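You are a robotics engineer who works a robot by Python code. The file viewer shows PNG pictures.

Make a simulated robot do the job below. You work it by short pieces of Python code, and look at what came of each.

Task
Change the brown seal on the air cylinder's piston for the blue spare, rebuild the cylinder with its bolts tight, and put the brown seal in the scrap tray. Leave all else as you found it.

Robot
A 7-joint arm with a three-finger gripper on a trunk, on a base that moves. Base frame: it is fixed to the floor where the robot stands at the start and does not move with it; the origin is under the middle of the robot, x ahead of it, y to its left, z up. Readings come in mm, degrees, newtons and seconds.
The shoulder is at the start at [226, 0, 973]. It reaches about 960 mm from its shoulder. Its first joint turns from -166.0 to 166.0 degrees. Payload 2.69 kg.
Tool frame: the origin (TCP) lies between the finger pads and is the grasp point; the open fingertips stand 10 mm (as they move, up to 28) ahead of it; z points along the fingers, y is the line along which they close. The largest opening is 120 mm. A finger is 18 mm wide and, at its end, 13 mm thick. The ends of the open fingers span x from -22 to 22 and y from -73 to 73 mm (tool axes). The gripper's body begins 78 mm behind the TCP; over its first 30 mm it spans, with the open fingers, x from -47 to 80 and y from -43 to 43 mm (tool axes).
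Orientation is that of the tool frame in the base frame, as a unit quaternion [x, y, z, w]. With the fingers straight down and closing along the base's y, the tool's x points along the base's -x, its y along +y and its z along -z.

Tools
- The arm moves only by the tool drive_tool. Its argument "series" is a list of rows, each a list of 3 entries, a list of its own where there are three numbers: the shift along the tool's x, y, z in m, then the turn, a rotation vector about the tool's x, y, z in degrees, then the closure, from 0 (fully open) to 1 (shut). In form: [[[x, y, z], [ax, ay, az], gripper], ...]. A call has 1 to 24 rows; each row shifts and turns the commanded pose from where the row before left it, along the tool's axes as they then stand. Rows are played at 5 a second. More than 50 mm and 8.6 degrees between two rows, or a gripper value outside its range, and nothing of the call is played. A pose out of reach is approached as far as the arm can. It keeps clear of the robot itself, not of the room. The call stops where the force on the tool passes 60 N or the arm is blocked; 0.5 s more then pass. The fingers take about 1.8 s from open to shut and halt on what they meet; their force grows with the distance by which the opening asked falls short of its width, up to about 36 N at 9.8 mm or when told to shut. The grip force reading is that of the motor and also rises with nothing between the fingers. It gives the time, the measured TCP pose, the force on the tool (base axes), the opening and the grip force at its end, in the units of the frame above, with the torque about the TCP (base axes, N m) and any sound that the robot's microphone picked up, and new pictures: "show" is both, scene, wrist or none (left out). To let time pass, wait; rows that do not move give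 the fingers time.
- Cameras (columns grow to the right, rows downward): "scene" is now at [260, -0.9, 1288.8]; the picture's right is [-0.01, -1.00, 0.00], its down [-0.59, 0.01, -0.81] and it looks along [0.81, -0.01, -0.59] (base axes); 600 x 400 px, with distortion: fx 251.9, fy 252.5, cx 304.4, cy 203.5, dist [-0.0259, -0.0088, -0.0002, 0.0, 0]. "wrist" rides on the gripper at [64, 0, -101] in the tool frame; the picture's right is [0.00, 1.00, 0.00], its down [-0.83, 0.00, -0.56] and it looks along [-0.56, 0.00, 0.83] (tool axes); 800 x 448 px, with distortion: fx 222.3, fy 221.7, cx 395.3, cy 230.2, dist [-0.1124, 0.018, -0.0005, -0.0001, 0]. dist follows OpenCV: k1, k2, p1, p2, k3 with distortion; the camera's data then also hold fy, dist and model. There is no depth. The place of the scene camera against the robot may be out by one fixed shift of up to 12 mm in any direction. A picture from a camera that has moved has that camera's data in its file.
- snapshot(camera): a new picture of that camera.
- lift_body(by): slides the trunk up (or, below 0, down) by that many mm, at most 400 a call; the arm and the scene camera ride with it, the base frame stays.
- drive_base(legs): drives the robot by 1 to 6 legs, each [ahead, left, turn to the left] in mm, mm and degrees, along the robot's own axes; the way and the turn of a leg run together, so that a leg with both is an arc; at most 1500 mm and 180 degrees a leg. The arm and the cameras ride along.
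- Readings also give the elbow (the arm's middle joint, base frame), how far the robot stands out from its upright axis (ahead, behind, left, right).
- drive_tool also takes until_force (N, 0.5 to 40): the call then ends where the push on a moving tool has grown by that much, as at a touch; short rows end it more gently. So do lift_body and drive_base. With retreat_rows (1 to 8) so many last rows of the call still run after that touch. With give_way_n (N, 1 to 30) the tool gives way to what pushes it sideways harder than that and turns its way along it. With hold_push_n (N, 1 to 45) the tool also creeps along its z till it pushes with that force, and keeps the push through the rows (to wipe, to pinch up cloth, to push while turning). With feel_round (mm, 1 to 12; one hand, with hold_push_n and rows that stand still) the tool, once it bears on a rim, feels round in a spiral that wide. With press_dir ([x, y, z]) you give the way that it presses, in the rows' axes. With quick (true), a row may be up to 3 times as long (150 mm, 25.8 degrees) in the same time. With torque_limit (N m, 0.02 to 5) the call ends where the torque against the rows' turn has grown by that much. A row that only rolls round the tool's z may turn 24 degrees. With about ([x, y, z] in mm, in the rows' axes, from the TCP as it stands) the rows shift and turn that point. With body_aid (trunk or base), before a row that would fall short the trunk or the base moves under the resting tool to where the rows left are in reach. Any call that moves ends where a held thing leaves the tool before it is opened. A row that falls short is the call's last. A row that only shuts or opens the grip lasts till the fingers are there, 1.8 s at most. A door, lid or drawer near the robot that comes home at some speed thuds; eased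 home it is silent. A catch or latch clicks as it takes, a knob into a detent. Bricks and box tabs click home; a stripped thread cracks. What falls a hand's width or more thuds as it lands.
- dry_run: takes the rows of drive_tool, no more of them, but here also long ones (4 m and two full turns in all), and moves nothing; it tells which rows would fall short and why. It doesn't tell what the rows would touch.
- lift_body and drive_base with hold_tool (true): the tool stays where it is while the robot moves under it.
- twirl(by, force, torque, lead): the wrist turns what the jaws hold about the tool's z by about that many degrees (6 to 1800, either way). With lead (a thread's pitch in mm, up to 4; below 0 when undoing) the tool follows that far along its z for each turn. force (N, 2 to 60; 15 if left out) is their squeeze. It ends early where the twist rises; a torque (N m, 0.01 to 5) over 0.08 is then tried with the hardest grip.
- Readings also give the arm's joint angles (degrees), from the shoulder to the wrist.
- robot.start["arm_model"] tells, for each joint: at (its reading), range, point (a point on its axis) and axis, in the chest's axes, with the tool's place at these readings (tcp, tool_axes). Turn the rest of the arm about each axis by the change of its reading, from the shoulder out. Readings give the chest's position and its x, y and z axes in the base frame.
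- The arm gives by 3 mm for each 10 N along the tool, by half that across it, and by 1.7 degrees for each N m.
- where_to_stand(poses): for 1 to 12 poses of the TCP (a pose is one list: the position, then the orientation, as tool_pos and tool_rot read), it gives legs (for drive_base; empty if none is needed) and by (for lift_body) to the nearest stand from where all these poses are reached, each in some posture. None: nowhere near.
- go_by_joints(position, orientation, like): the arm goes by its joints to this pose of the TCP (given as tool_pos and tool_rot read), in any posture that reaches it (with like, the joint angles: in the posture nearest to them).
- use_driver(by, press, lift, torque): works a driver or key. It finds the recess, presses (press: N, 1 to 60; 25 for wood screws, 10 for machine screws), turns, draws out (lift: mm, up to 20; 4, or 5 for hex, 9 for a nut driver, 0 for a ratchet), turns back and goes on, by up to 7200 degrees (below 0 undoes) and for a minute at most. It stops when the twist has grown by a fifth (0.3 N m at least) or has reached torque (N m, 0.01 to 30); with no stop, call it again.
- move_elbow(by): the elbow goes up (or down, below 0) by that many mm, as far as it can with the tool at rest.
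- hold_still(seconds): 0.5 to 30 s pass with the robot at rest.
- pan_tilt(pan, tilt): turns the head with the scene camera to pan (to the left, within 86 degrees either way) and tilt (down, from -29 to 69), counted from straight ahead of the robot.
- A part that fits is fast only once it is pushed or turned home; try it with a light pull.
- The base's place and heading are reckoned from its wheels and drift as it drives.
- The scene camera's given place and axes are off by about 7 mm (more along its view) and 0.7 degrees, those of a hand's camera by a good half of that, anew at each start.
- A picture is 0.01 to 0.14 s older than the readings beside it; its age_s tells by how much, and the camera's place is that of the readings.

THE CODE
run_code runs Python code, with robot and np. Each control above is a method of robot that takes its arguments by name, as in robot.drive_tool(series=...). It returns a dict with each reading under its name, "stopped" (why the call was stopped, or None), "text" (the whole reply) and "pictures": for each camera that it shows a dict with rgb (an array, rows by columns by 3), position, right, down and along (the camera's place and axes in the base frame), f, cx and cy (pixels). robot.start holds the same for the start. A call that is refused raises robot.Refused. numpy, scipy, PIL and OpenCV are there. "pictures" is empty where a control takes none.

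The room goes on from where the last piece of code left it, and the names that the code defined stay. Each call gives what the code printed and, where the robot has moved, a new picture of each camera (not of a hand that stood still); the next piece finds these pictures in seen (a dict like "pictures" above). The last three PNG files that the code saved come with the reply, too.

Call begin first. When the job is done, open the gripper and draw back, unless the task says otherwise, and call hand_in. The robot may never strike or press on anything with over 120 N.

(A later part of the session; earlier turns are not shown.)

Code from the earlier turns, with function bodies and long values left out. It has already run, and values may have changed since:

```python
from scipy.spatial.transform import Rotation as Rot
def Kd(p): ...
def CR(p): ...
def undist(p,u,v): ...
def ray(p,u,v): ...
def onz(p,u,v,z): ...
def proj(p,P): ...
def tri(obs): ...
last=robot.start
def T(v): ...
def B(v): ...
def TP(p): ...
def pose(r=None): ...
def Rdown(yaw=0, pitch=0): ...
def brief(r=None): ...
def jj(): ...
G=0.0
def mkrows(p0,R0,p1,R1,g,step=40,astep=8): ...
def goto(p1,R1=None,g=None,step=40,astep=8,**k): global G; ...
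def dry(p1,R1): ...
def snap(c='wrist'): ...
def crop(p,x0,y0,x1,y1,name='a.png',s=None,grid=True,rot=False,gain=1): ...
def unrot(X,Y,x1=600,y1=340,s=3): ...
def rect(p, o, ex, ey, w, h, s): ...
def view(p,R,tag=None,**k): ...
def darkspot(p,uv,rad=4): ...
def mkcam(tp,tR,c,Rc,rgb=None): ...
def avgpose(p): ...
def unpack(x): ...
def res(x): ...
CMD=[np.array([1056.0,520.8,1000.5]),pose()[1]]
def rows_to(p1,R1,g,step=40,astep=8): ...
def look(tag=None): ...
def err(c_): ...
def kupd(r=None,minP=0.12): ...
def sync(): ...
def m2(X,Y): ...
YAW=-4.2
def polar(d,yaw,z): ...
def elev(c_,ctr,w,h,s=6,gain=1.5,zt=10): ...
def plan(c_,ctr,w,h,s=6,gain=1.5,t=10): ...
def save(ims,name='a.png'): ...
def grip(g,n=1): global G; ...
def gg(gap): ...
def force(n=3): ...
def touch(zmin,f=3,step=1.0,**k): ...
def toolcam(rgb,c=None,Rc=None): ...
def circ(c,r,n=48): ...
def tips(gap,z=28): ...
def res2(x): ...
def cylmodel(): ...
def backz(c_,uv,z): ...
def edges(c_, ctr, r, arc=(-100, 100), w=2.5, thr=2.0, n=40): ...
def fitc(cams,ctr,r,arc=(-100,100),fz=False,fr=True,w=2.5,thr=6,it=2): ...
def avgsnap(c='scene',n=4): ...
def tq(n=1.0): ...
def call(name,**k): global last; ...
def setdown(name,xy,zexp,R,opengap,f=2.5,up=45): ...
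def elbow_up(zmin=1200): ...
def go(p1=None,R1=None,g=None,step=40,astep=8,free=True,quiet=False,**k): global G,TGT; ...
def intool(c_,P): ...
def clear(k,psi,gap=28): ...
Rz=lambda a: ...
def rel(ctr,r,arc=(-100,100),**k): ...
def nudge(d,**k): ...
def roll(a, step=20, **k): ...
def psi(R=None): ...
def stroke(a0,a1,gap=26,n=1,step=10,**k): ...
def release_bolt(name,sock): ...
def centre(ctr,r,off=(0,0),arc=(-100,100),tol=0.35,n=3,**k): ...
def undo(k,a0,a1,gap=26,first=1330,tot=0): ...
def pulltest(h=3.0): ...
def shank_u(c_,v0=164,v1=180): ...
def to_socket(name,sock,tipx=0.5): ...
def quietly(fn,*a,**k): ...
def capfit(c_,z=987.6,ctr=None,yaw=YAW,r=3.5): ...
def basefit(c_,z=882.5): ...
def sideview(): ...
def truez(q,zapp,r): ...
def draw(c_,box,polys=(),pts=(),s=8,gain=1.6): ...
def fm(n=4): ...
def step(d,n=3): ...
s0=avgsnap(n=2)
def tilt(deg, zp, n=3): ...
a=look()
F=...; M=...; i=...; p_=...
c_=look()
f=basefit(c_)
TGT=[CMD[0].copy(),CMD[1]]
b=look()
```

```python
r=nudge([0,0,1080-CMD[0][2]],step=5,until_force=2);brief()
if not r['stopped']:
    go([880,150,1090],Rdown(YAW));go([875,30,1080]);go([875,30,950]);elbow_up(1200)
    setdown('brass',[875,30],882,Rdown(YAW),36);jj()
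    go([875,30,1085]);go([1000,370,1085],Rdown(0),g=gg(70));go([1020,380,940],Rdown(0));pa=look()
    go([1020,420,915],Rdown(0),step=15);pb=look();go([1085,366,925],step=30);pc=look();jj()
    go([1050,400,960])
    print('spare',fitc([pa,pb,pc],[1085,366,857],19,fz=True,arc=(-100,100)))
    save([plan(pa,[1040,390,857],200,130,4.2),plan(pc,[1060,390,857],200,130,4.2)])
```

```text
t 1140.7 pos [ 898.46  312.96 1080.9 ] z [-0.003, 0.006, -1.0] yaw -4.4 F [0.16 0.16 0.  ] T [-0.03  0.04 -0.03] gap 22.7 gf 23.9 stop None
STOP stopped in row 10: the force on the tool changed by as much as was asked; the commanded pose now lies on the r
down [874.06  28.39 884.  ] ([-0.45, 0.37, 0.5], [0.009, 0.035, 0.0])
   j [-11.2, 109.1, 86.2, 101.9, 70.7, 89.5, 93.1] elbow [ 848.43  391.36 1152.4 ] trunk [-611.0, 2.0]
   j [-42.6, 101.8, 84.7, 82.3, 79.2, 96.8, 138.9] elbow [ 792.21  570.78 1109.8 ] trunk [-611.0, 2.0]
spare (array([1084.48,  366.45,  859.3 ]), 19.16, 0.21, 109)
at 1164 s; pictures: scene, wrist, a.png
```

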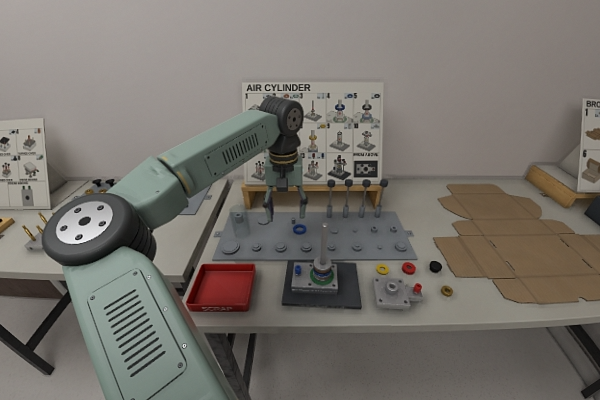

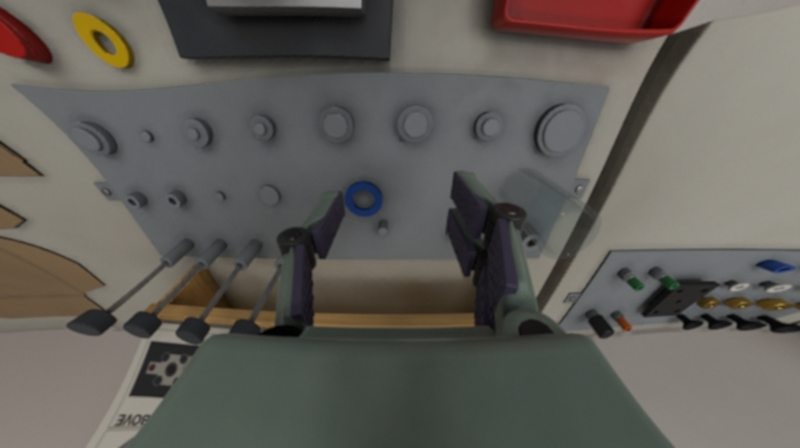

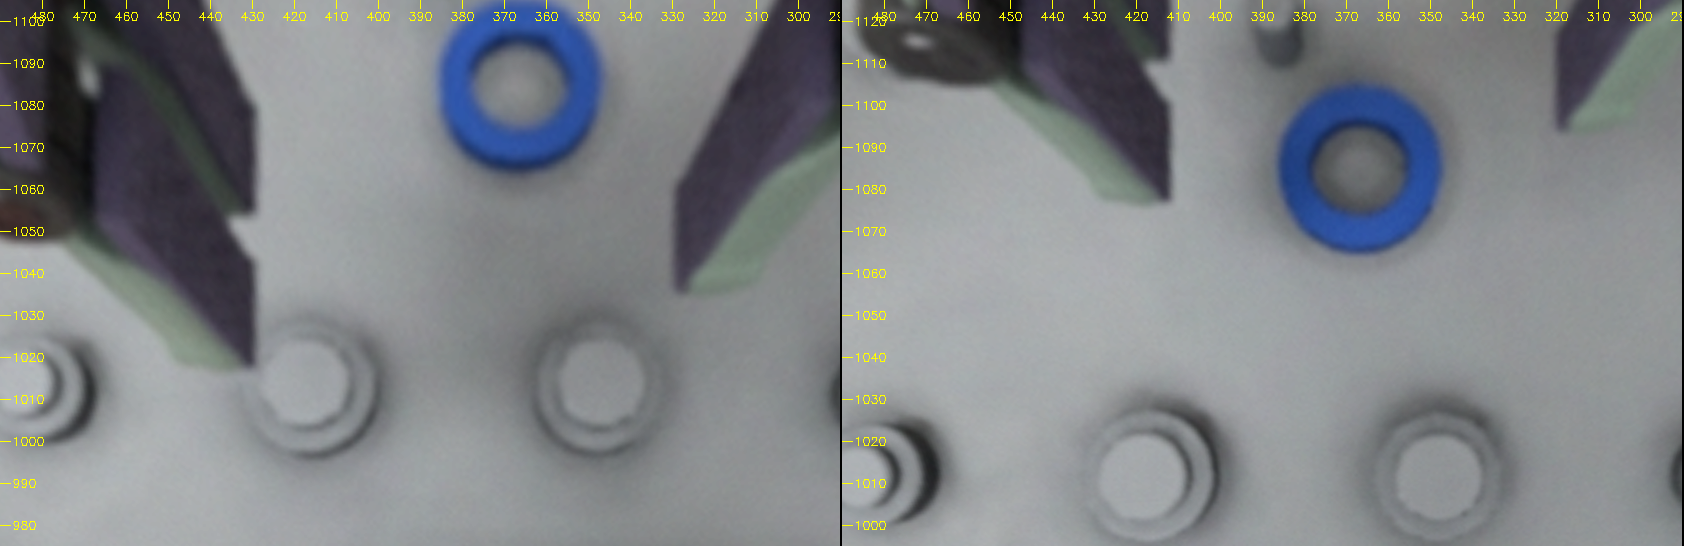

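```python
print('peg',fitc([pa,pb,pc],[1012,415,863],10,fz=True,arc=(-180,180),w=2))
AX=np.array([897.6,314.3]);TIP=29.3
def tpose(xy,zq,th,yaw=YAW):
    R=Rdown(yaw,th);return np.array([xy[0],xy[1],zq])-TIP*R[:,2],R
go([1000,400,1085],Rdown(YAW),g=gg(50));go([*AX,1085]);go(*tpose(AX,1055,22));jj()
go(*tpose(AX,960,22),step=12,until_force=2.5);a=look();print(basefit(a))
r=go(*tpose(AX,935,22),step=3,until_force=2.5)
if not r['stopped']: r=go(*tpose(AX,923,22),step=1.5,until_force=2.5)
brief();jj();b=look();print(basefit(b))
def tipw(c_,z=TIP): return [ (c_['tR']@P_.T).T+c_['tp'] for P_ in tips(c_['gap'],z)]
save([draw(b,(335,140,460,260),[circ([*AX,925.5],19)]+tipw(b),s=7,gain=1.7),draw(avgsnap(n=2),(280,170,370,300),s=6,gain=1.7)])
```

```text
peg (array([1011.61,  415.84,  864.91]), 9.63, 0.15, 119)
   j [-65.7, 113.0, 52.7, 125.0, 69.1, 94.5, 115.3] elbow [ 665.92  643.71 1196.3 ] trunk [-611.0, 2.0]
{'c': array([898.91, 314.35]), 'yaw': np.float64(-3.74), 'rel': np.float64(0.61), 'scale': np.float64(0.998), 'n': 4, 'tool': array([ 26.97,   0.62, 100.47])}
t 1176.0 pos [887.14 314.68 949.5 ] z [0.37, -0.03, -0.928] yaw -4.3 F [ 0.75  0.27 -0.6 ] T [ 0.03 -0.01 -0.02] gap 49.9 gf 0.0 stop None
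   j [-66.5, 105.5, 69.1, 138.4, 85.0, 84.4, 108.4] elbow [ 681.42  660.45 1141.5 ] trunk [-611.0, 2.0]
{'c': array([899.98, 313.87]), 'yaw': np.float64(-3.85), 'rel': np.float64(0.46), 'scale': np.float64(1.002), 'n': 4, 'tool': array([12.83,  0.  , 67.19])}
at 1176 s; pictures: scene, wrist, a.png
```

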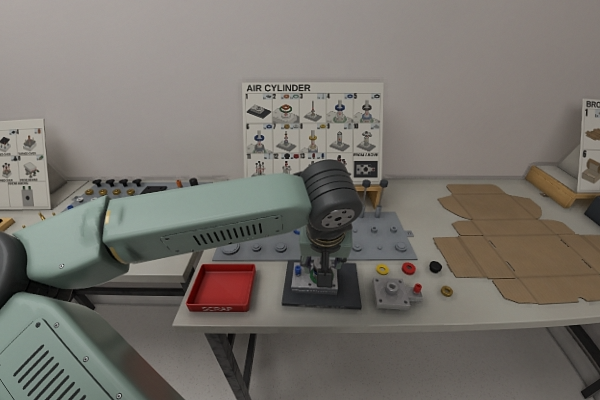

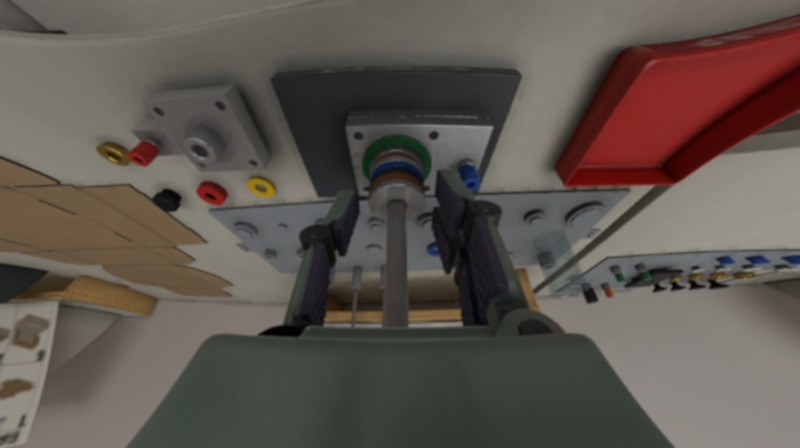

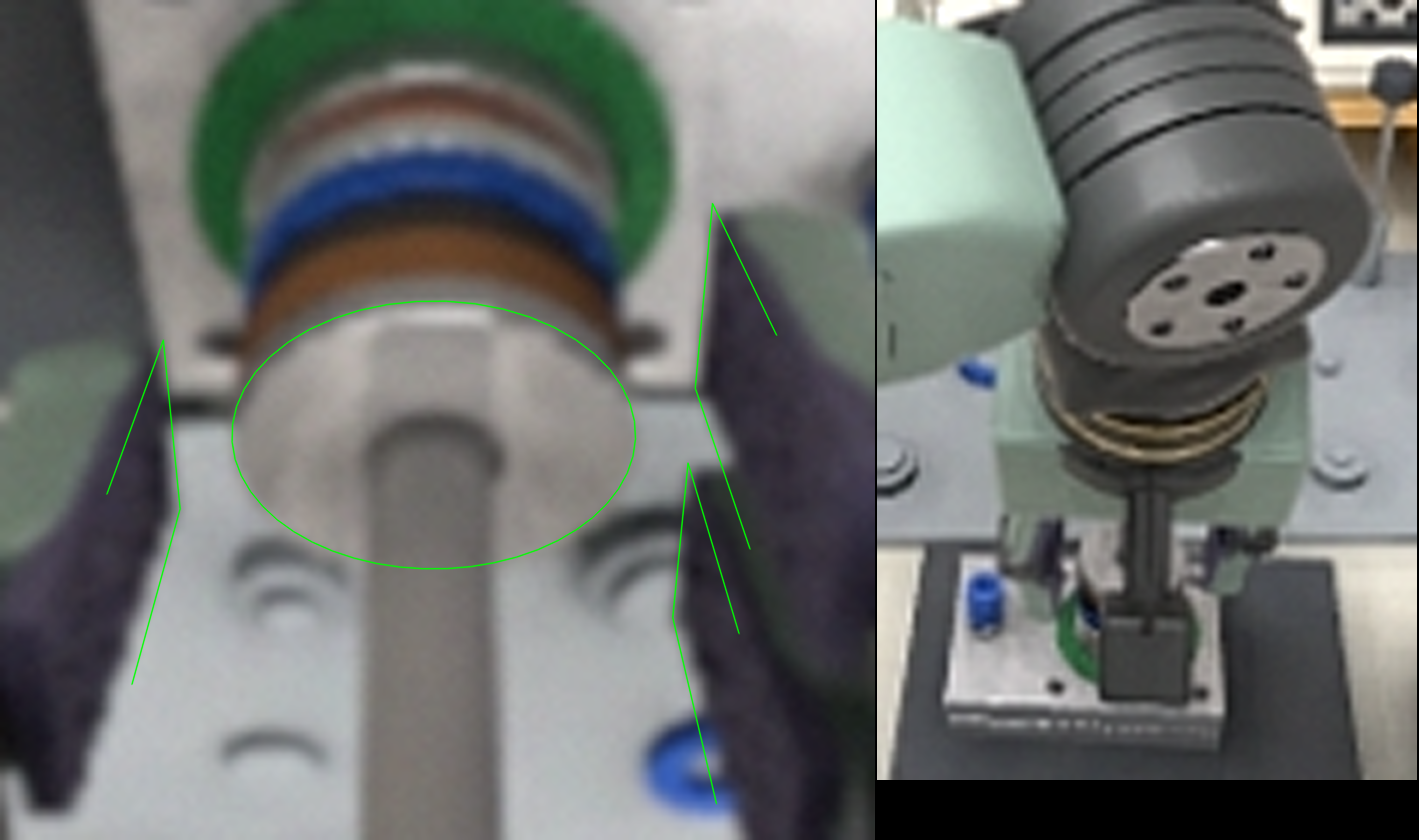

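```python
nudge([0,0,0.3]);grip(gg(42));grip(gg(32),2);brief();print(tq());w0=look()
r=nudge([0,0,7],step=1,until_force=3);brief();print(tq());w1=look()
save([draw(q,(345,135,450,245),s=7,gain=1.7) for q in [w0,w1]])
```

```text
t 1178.1 pos [887.05 314.65 949.7 ] z [0.374, -0.027, -0.927] yaw -4.2 F [ 0.36 -0.4   1.  ] T [-0.02  0.    0.  ] gap 37.7 gf 17.9 stop None
([0.3, 0.95, 0.3], [-0.022, -0.029, -0.02])
t 1181.3 pos [885.37 314.9  956.1 ] z [0.372, -0.03, -0.928] yaw -4.4 F [-0.36 -1.08  0.1 ] T [0.01 0.01 0.02] gap 37.7 gf 17.7 stop None
([-0.71, -0.68, 0.0], [0.007, -0.019, 0.03])
at 1183 s; pictures: scene, wrist, a.png
```

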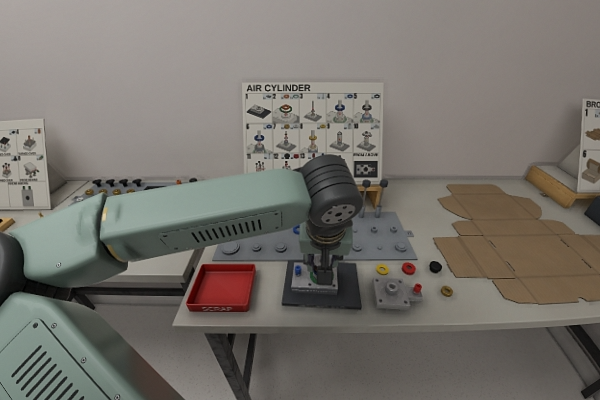

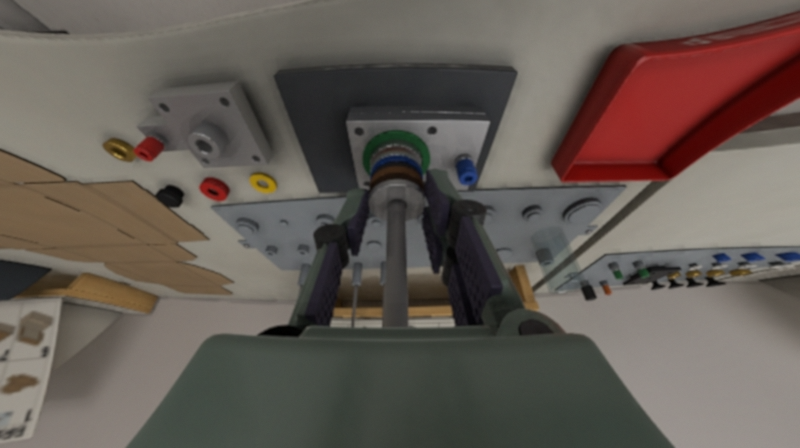

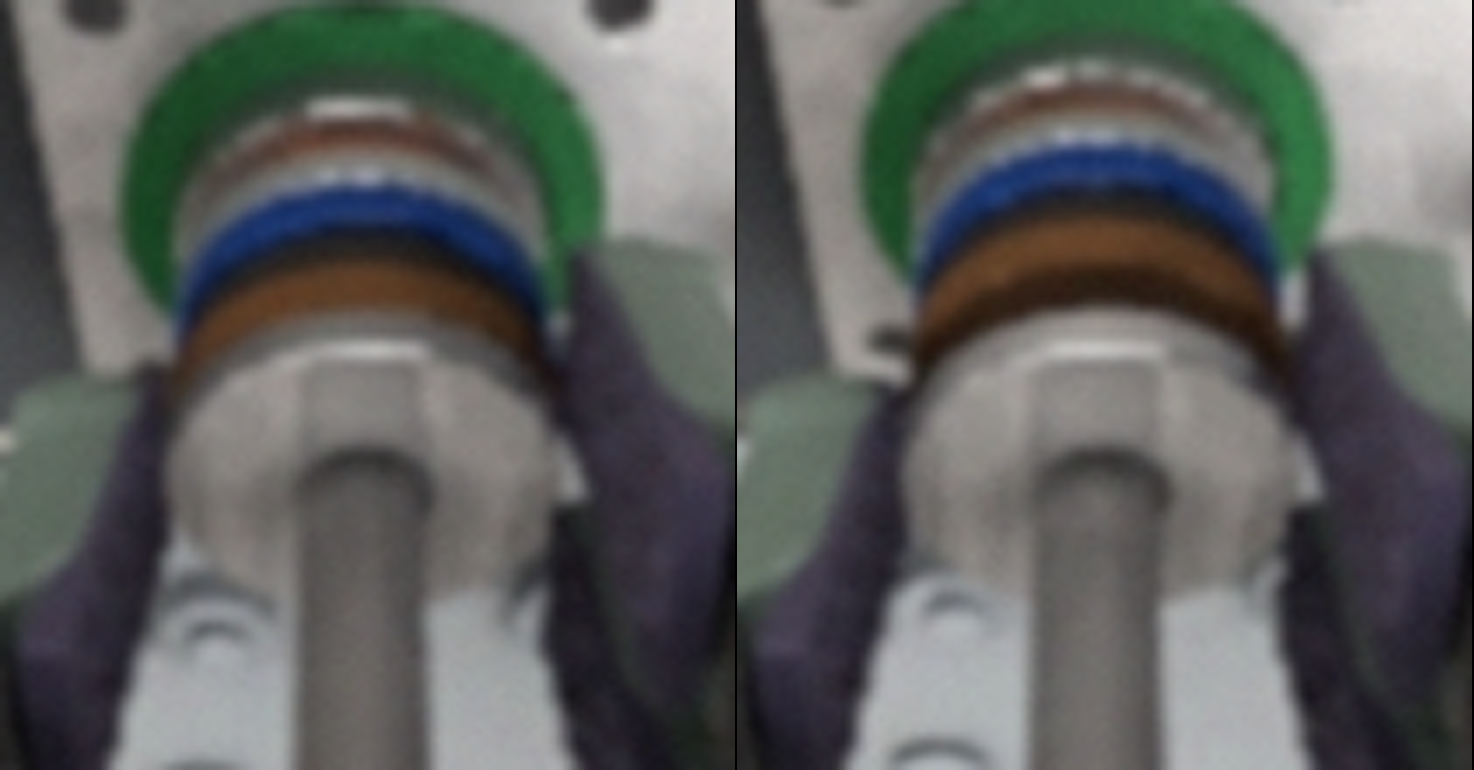

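```python
r=nudge([0,0,125],step=4,until_force=2);brief();w2=look()
PED=np.array([1011.6,415.8])
if not r['stopped'] and last['finger_gap']>36:
    go(*tpose(PED,1055,22),step=25);go(*tpose(PED,900,22),step=25);go(*tpose(PED,875,22),step=8);w3=look();jj()
    r=go(*tpose(PED,860,22),step=1,until_force=2,free=False);brief();w4=look()
    print('tip centre',w4['tp']+TIP*w4['tR'][:,2])
    save([draw(q,(345,135,450,245),[circ([*PED,864.5],10)],s=5,gain=1.7) for q in [w2,w3,w4]])
```

```text
t 1190.0 pos [ 888.54  315.82 1081.6 ] z [0.373, -0.031, -0.927] yaw -4.3 F [-0.85 -0.3   0.8 ] T [ 0.02  0.02 -0.02] gap 37.7 gf 17.1 stop None
   j [-69.5, 94.6, 79.1, 120.5, 96.6, 82.2, 132.2] elbow [ 666.53  683.92 1068.  ] trunk [-611.0, 2.0]
STOP stopped in row 9: the force on the tool changed by as much as was asked; the commanded pose now lies on the ro
t 1198.2 pos [1001.61  416.54  894.8 ] z [0.37, -0.03, -0.928] yaw -4.4 F [-0.22  0.03 -0.2 ] T [-0.01 -0.01 -0.03] gap 37.7 gf 17.1 stop stopped in row 9: the force on the tool changed by as much as was asked; the commanded pose now lies on the row's line, as far along as the tool got
tip centre [1012.35  416.26  868.07]
at 1199 s; pictures: scene, wrist, a.png
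```

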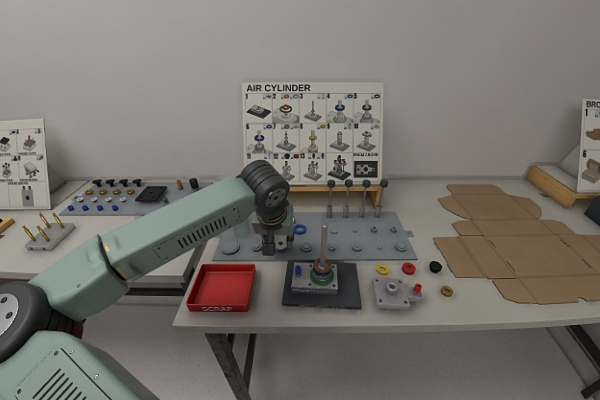

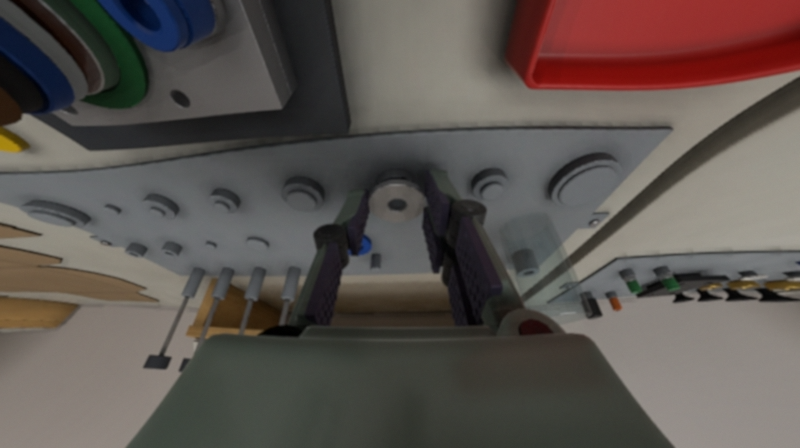

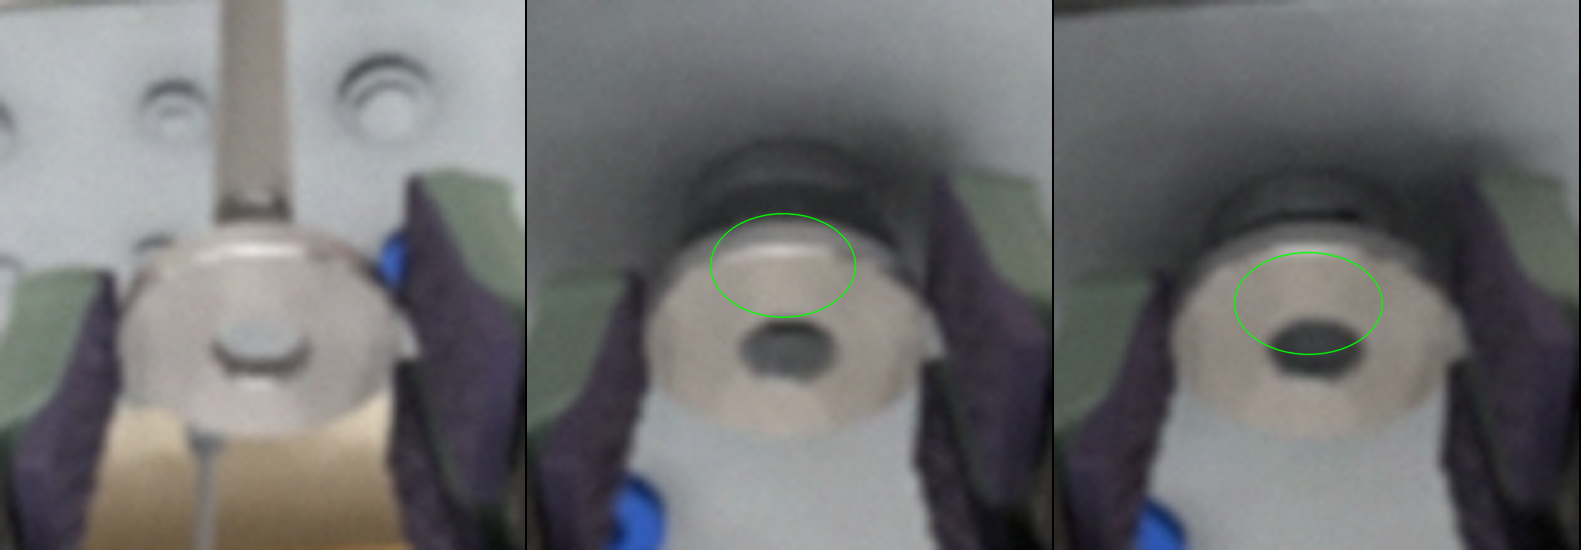

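```python
grip(gg(41));grip(gg(50),2);w5=look()
nudge([0,0,25],step=8);w6=look()
go(*tpose(PED,1055,22),step=30);go(*tpose(AX,1055,27),step=30)
go(*tpose(AX,945,27),step=12,until_force=2.5);a=look();print(basefit(a))
r=go(*tpose(AX,928,27),step=3,until_force=2.5)
if not r['stopped']: r=go(*tpose(AX,917.3,27),step=1.5,until_force=2.5)
brief();jj();b=look();print(basefit(b),'tip centre',b['tp']+TIP*b['tR'][:,2])
save([draw(w6,(345,125,450,245),s=4,gain=1.7),draw(a,(345,125,450,245),s=4,gain=1.7),draw(b,(335,140,460,260),[circ([*AX,921],19)]+tipw(b),s=6,gain=1.7)])
```

```text
{'c': array([899.88, 313.96]), 'yaw': np.float64(-3.8), 'rel': np.float64(0.25), 'scale': np.float64(1.002), 'n': 4, 'tool': array([26.91, -0.83, 86.38])}
t 1214.3 pos [885.46 316.74 942.9 ] z [0.457, -0.031, -0.889] yaw -4.1 F [-0.23  0.66  0.9 ] T [-0.02 -0.03  0.  ] gap 49.7 gf 0.0 stop None
   j [-68.5, 105.5, 69.6, 142.9, 90.8, 82.0, 105.1] elbow [ 667.1   663.75 1141.3 ] trunk [-611.0, 2.0]
{'c': array([899.87, 314.23]), 'yaw': np.float64(-3.95), 'rel': np.float64(0.13), 'scale': np.float64(1.0), 'n': 4, 'tool': array([14.46, -1.24, 61.09])} tip centre [898.29 315.46 917.39]
at 1215 s; pictures: scene, wrist, a.png
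```

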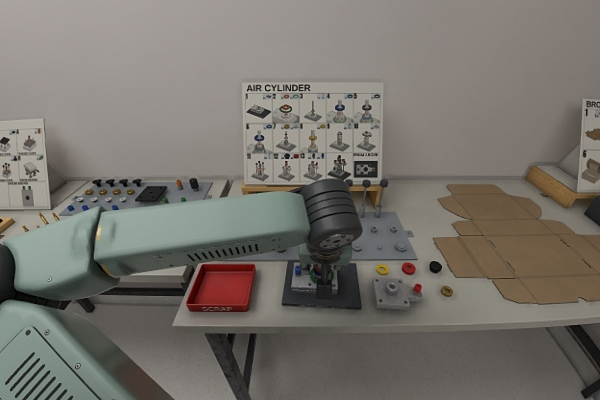

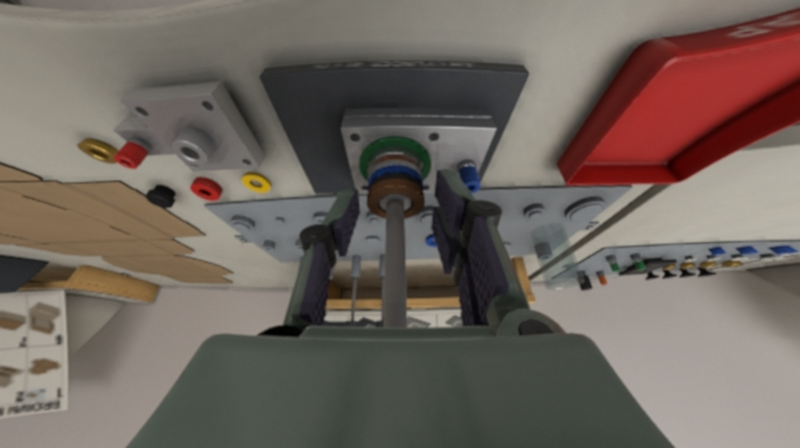

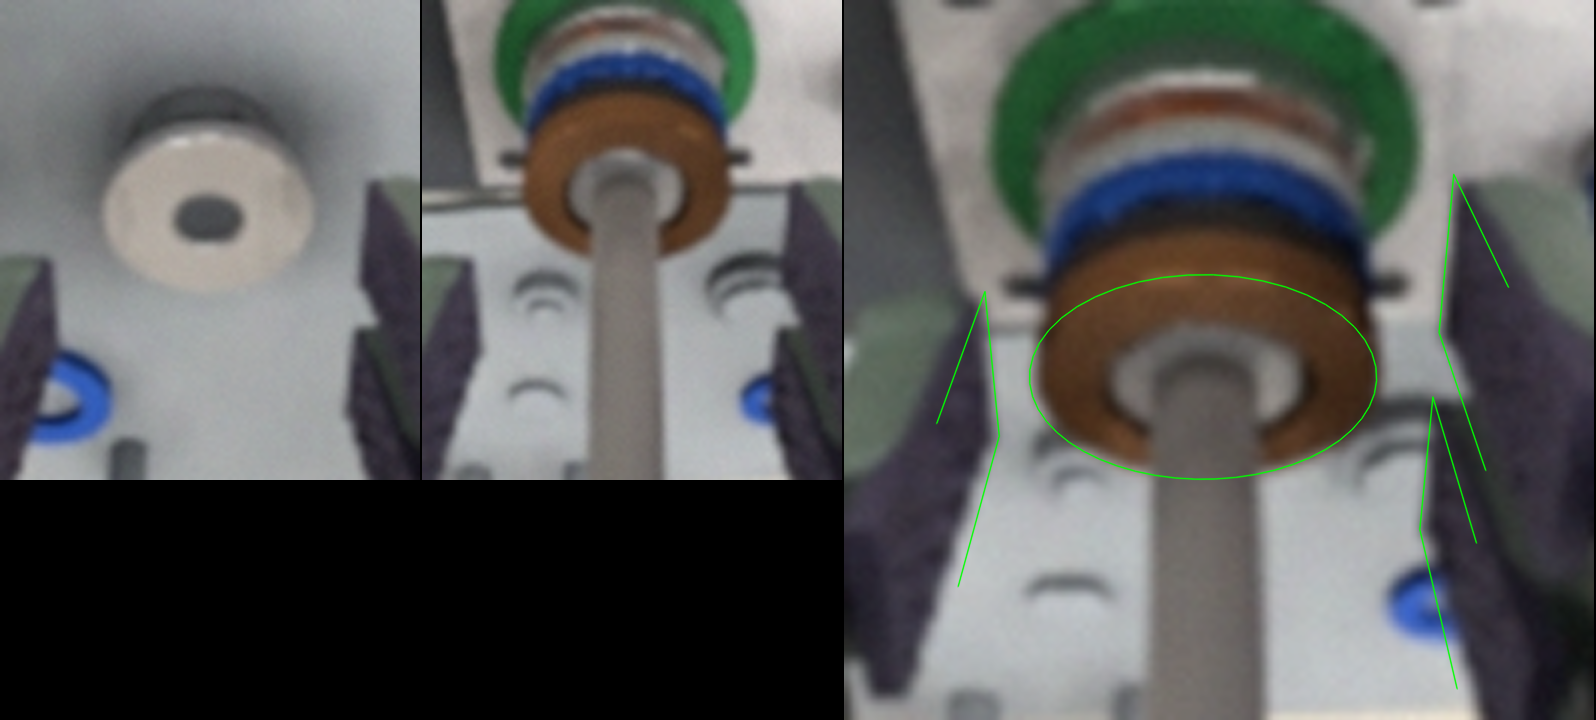

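```python
nudge([0,-0.9,-0.2]);grip(gg(42));grip(gg(32),2);brief();print(tq());w0=look()
r=nudge([0,0,9],step=1,until_force=3);brief();print(tq());w1=look()
save([draw(q,(345,135,450,245),s=6,gain=1.7) for q in [w0,w1]])
```

```text
t 1216.9 pos [885.76 315.58 943.9 ] z [0.456, -0.031, -0.89] yaw -4.1 F [-0.5  -0.39 -0.6 ] T [-0.03 -0.01  0.  ] gap 37.9 gf 18.9 stop None
([0.06, 0.44, -0.3], [0.016, 0.016, 0.0])
t 1220.7 pos [885.83 315.39 952.3 ] z [0.456, -0.031, -0.89] yaw -4.1 F [ 0.75  0.27 -0.7 ] T [ 0.03 -0.01  0.05] gap 37.9 gf 19.4 stop None
([0.16, -0.16, 0.3], [-0.009, -0.003, 0.0])
at 1222 s; pictures: scene, wrist, a.png
```

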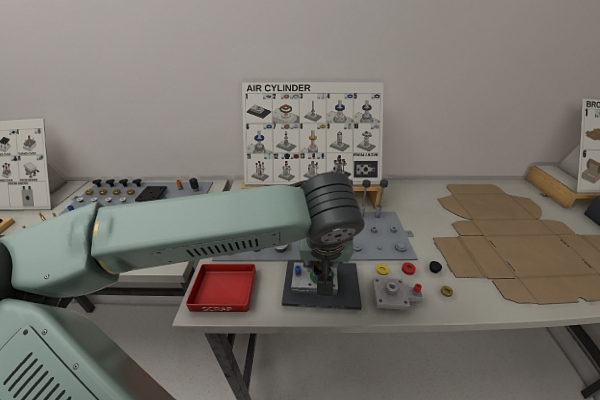

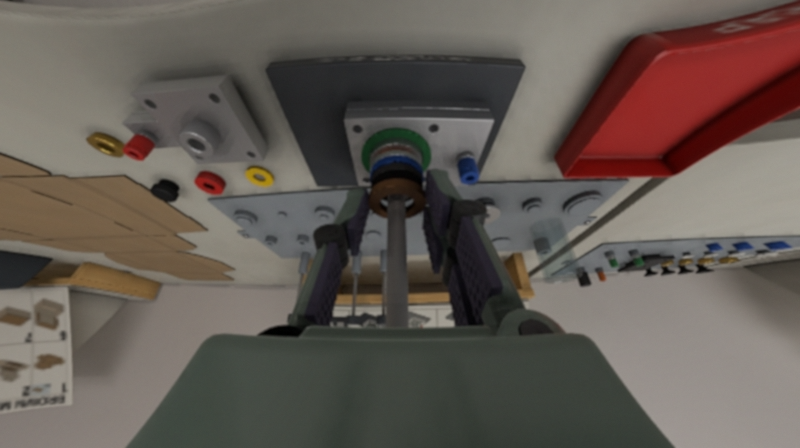

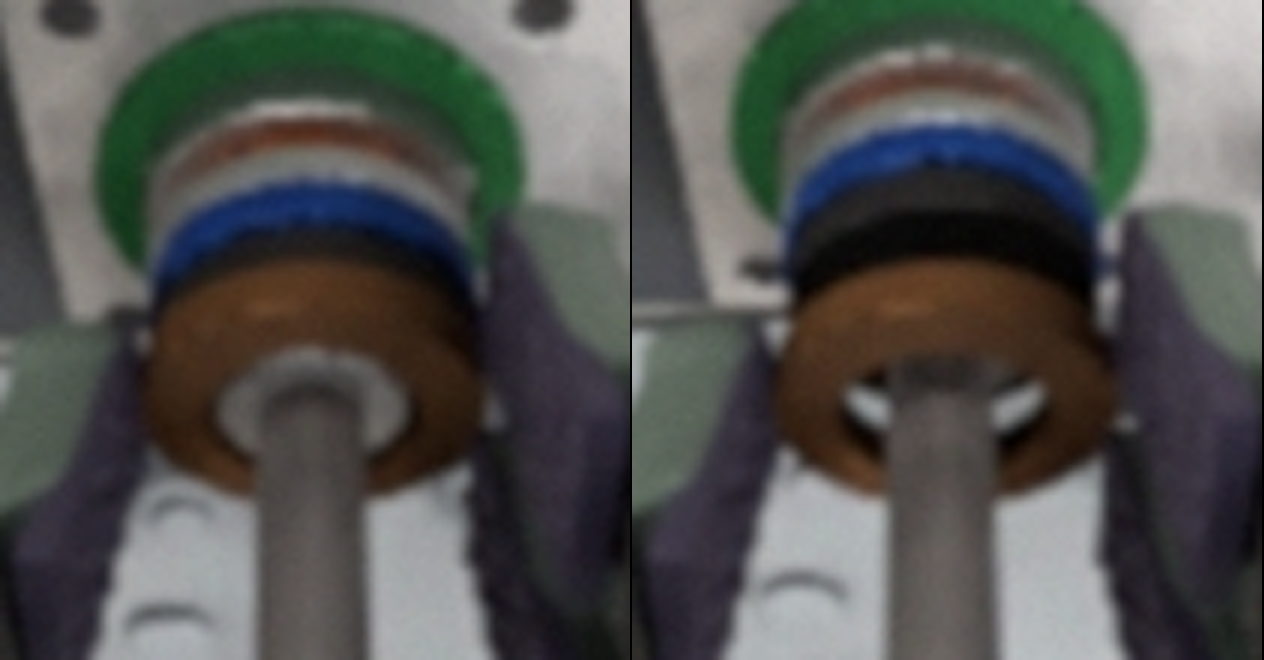

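```python
r=nudge([0,0,130],step=5,until_force=2.5);brief()
TR=np.array([888,535.])
if not r['stopped'] and last['finger_gap']>36:
    go(*tpose(TR,1050,15,12),step=25);jj();go(*tpose(TR,930,15,12),step=25);a=look();jj()
    save([plan(a,[*TR,853],180,160,4,gain=1.3)])
```

```text
t 1228.4 pos [ 885.86  315.61 1083.7 ] z [0.455, -0.029, -0.89] yaw -4.1 F [ 0.29 -0.22  0.2 ] T [-0.03  0.01  0.02] gap 37.9 gf 18.6 stop None
   j [-88.0, 105.3, 54.9, 115.0, 70.5, 103.0, 133.4] elbow [ 546.8  697.  1148. ] trunk [-611.0, 2.0]
   j [-91.4, 96.6, 67.0, 127.0, 81.9, 94.3, 130.6] elbow [ 532.97  715.98 1086.6 ] trunk [-611.0, 2.0]
at 1233 s; pictures: scene, wrist, a.png
```

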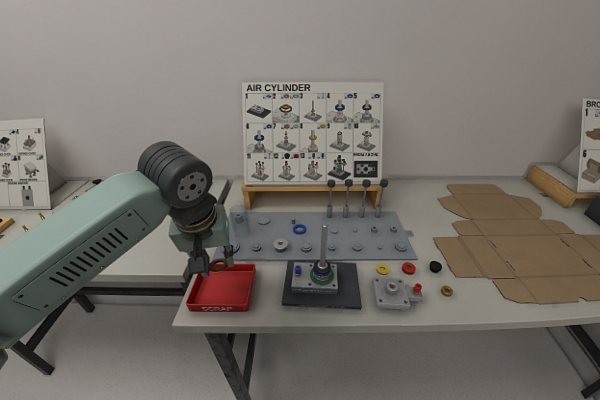

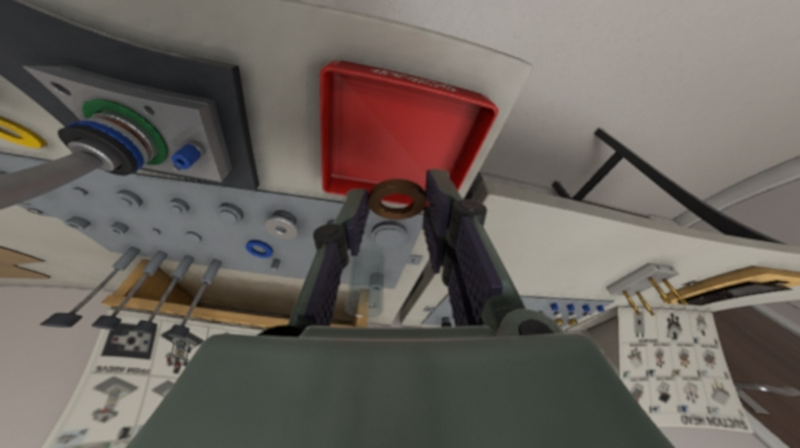

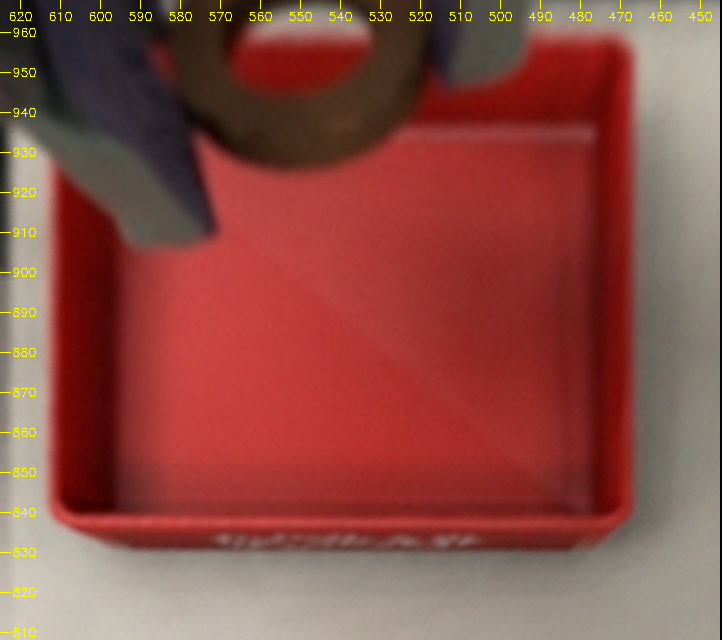

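```python
TR=np.array([890,536.])
go(*tpose(TR,872,15,12),step=12,until_force=3);r=go(*tpose(TR,850,15,12),step=1,until_force=2,free=False);brief()
grip(gg(42));grip(gg(48),2);nudge([0,0,40],step=8);a=look()
go([900,520,1060],Rdown(10));SP=np.array([1084.5,366.4]);go([*SP,1000],Rdown(10),g=gg(48));go([*SP,905],step=25)
c_,f,t=centre([*SP,859],19.1,off=(0,0.2),n=2)
go(CMD[0]*[1,1,0]+[0,0,888],CMD[1],step=4,until_force=2.5);r=touch(876,f=2.5);brief()
b=look()
save([draw(a,(320,100,480,250),s=4,gain=1.4),draw(b,(335,140,460,260),s=5,gain=1.7)])
```

```text
STOP stopped in row 14: the force on the tool changed by as much as was asked; the commanded pose now lies on the r
t 1238.8 pos [882.6  533.62 887.8 ] z [0.252, 0.05, -0.966] yaw 11.8 F [-0.47 -0.17  1.  ] T [ 0.   -0.03 -0.03] gap 37.9 gf 18.7 stop stopped in row 14: the force on the tool changed by as much as was asked; the commanded pose now lies on the row's line, as far along as the tool got
  centre (array([1084.  ,  366.91,  859.  ]), 19.29, 0.1, 40) tool [-0.5   0.   45.44]
  centre (array([1084.25,  366.75,  859.  ]), 19.35, 0.15, 40) tool [ 0.47  0.14 45.89]
STOP stopped in row 8: the force on the tool changed by as much as was asked; the commanded pose now lies on the ro
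t 1251.8 pos [1084.71  366.4   883.9 ] z [0.002, -0.001, -1.0] yaw 10.0 F [-0.73 -0.05  1.  ] T [-0.01  0.02 -0.01] gap 48.1 gf 0.1 stop stopped in row 8: the force on the tool changed by as much as was asked; the commanded pose now lies on the row's line, as far along as the tool got
at 1252 s; pictures: scene, wrist, a.png
```

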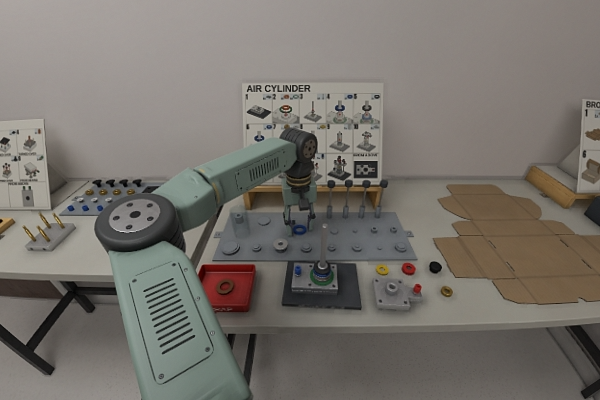

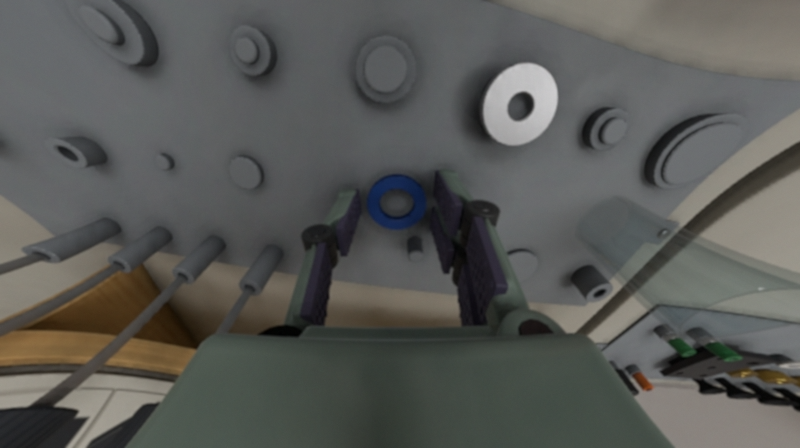

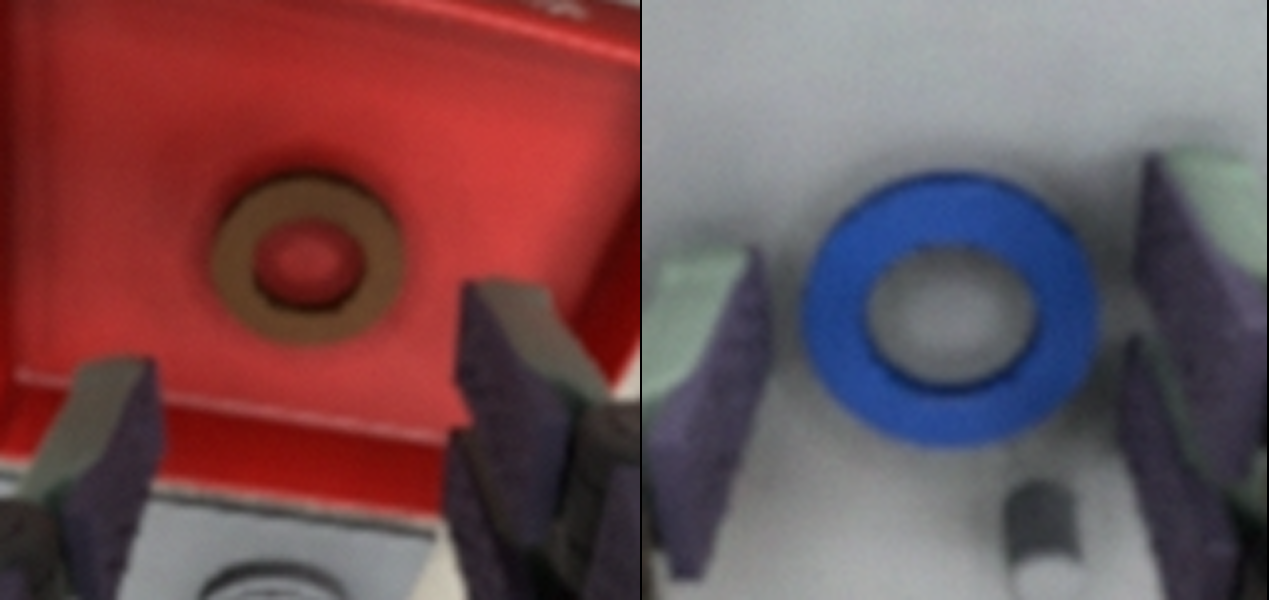

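```python
nudge([0,0,2.2]);grip(gg(42));grip(gg(32),2);brief();SZ=pose()[0][2]
nudge([0,0,15],step=3,until_force=3);h=look()
def held(c_,ztool,r,arc=(-180,180),xy=(0,0.2),**k):
    ctr=c_['tp']+c_['tR']@np.array([xy[0],xy[1],ztool]);f=fitc(c_,ctr,r,arc=arc,**k);return f,intool(c_,f[0])
print('outer',held(h,25.5,19.1,arc=[(-60,60)]));print('inner',held(h,25.5,11.3,arc=(-180,180),w=1.5))
go([*SP,1085],Rdown(10));go([*AX,1085],Rdown(YAW));go([*AX,1070],step=5,until_force=2.5);a=look();print(basefit(a))
r=go([*AX,1000],step=5,until_force=2.5);b=look();print(basefit(b))
save([draw(q,(345,125,450,265),s=5,gain=1.7) for q in [h,a,b]])
```

```text
t 1254.4 pos [1083.63  366.76  884.9 ] z [0.001, -0.002, -1.0] yaw 10.0 F [0.5  0.39 0.7 ] T [ 0.02  0.01 -0.03] gap 38.1 gf 18.5 stop None
outer ((array([1084.74,  367.45,  875.19]), 19.17, 0.11, 40), array([-0.16,  0.23, 25.5 ]))
inner ((array([1084.62,  367.54,  875.19]), 11.21, 0.18, 39), array([-0.06,  0.34, 25.5 ]))
{'c': array([897.95, 313.62]), 'yaw': np.float64(-3.89), 'rel': np.float64(0.18), 'scale': np.float64(0.994), 'n': 4, 'tool': array([  0.15,  -1.57, 186.54])}
{'c': array([898.14, 314.75]), 'yaw': np.float64(-3.98), 'rel': np.float64(0.07), 'scale': np.float64(0.994), 'n': 2, 'tool': array([ -0.45,  -0.93, 116.04])}
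at 1265 s; pictures: scene, wrist, a.png
```

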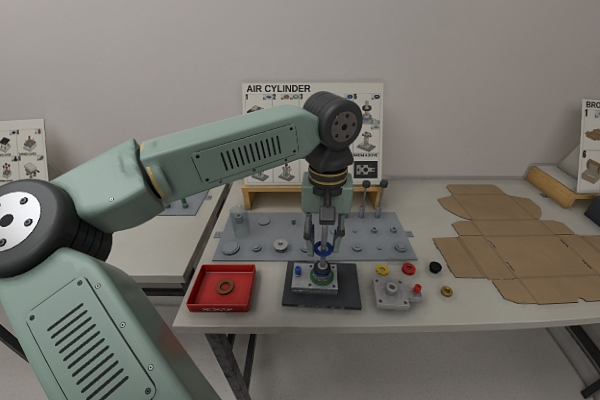

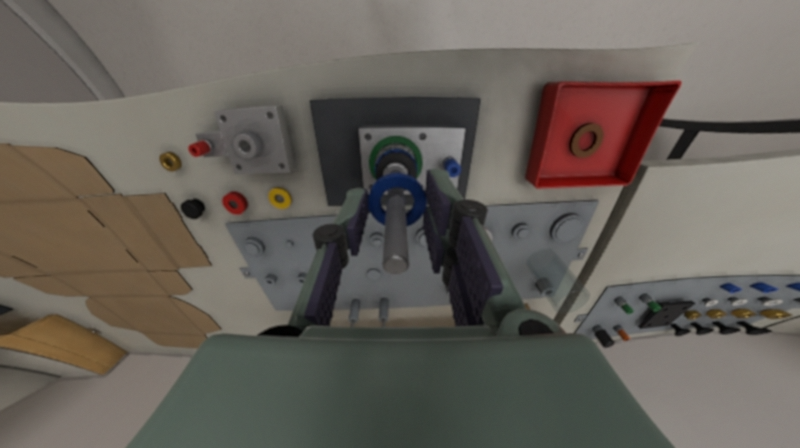

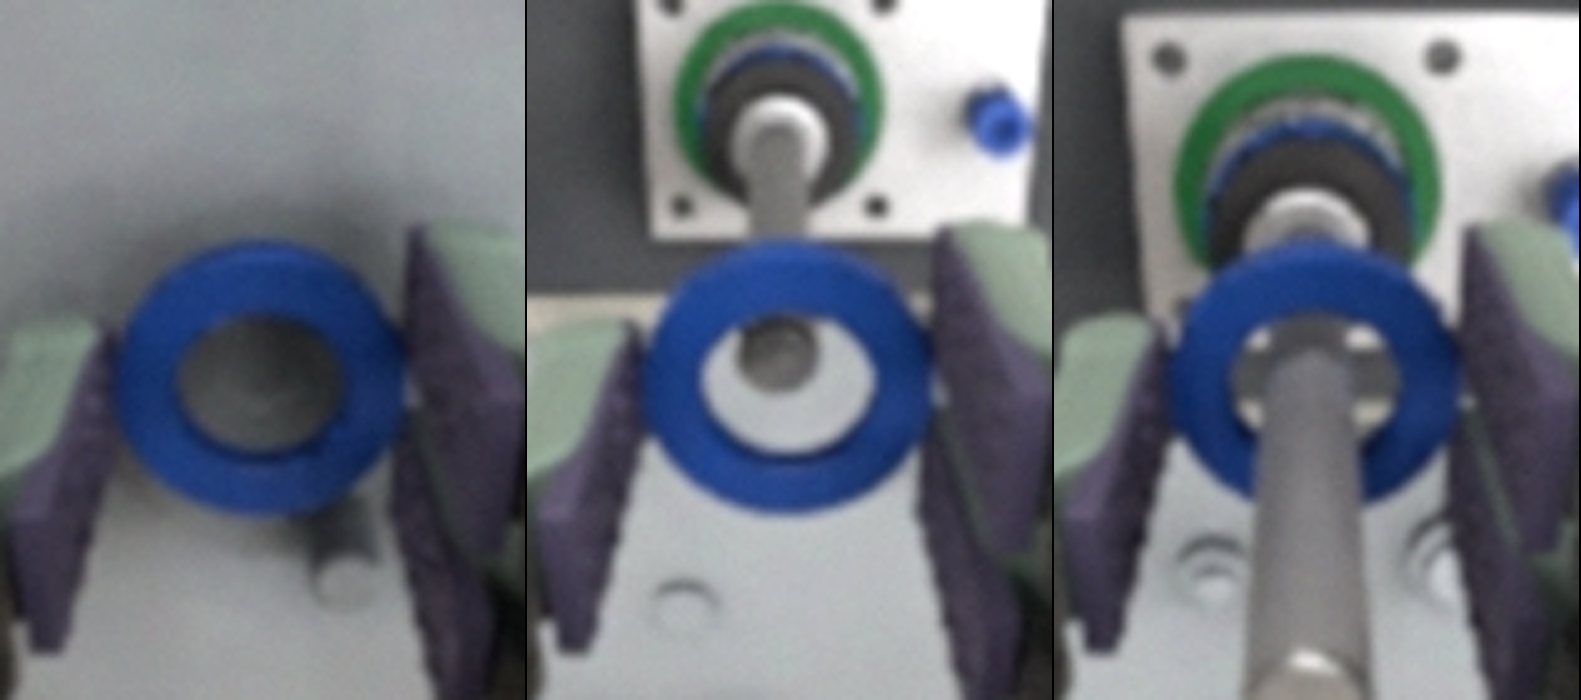

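```python
fb=basefit(a);fh=fitc(a,[*fb['c'],921],10.8,arc=[(-130,-45),(45,130)],w=2);fk=fitc(a,[*fb['c'],915],18,arc=[(-150,-60),(60,150)],w=1.6);print(fb['c'],fh,fk)
HOFF=fh[0][:2]-fb['c'];print('hub offset',HOFF)
r=nudge([0,0,962-CMD[0][2]],step=5,until_force=2.5);r=nudge([0,0,958.3-pose()[0][2]],step=1.5,until_force=2.5)
for i in range(3):
    c_=look();f=basefit(c_);t=intool(c_,[*(f['c']+HOFF*0.6),921]);print(f,t)
    e=t[:2]-[-0.1,0.3]
    if np.linalg.norm(e)<0.25:break
    nudge((CMD[1]@np.r_[e,0])[:2])
brief()
save([draw(a,(375,130,420,175),[circ(fh[0],fh[1])],s=12,gain=1.3),draw(c_,(350,135,445,245),[circ([*f['c'],921],10.8)],s=7,gain=1.7)])
```

```text
[897.95 313.62] (array([897.7 , 313.81, 921.  ]), 10.86, 0.3, 80) (array([898.12, 313.73, 915.  ]), 19.6, 0.29, 77)
hub offset [-0.24  0.19]
{'c': array([898.94, 315.27]), 'yaw': np.float64(-2.17), 'rel': np.float64(1.93), 'scale': np.float64(1.004), 'n': 3, 'tool': array([-0.94,  0.21, 74.92])} [-0.87  0.32 36.42]
{'c': array([898.77, 313.96]), 'yaw': np.float64(-3.62), 'rel': np.float64(0.42), 'scale': np.float64(1.013), 'n': 2, 'tool': array([-0.37, -1.  , 76.24])} [-0.32 -0.86 37.74]
{'c': array([898.86, 314.49]), 'yaw': np.float64(-3.75), 'rel': np.float64(0.3), 'scale': np.float64(1.002), 'n': 2, 'tool': array([-0.01,  0.02, 74.88])} [ 0.08  0.16 36.38]
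t 1270.3 pos [899.17 314.27 957.1 ] z [0.002, 0.0, -1.0] yaw -4.0 F [ 0.04 -0.41  0.  ] T [ 0.03 -0.01  0.  ] gap 38.1 gf 18.7 stop None
at 1270 s; pictures: scene, wrist, a.png
```

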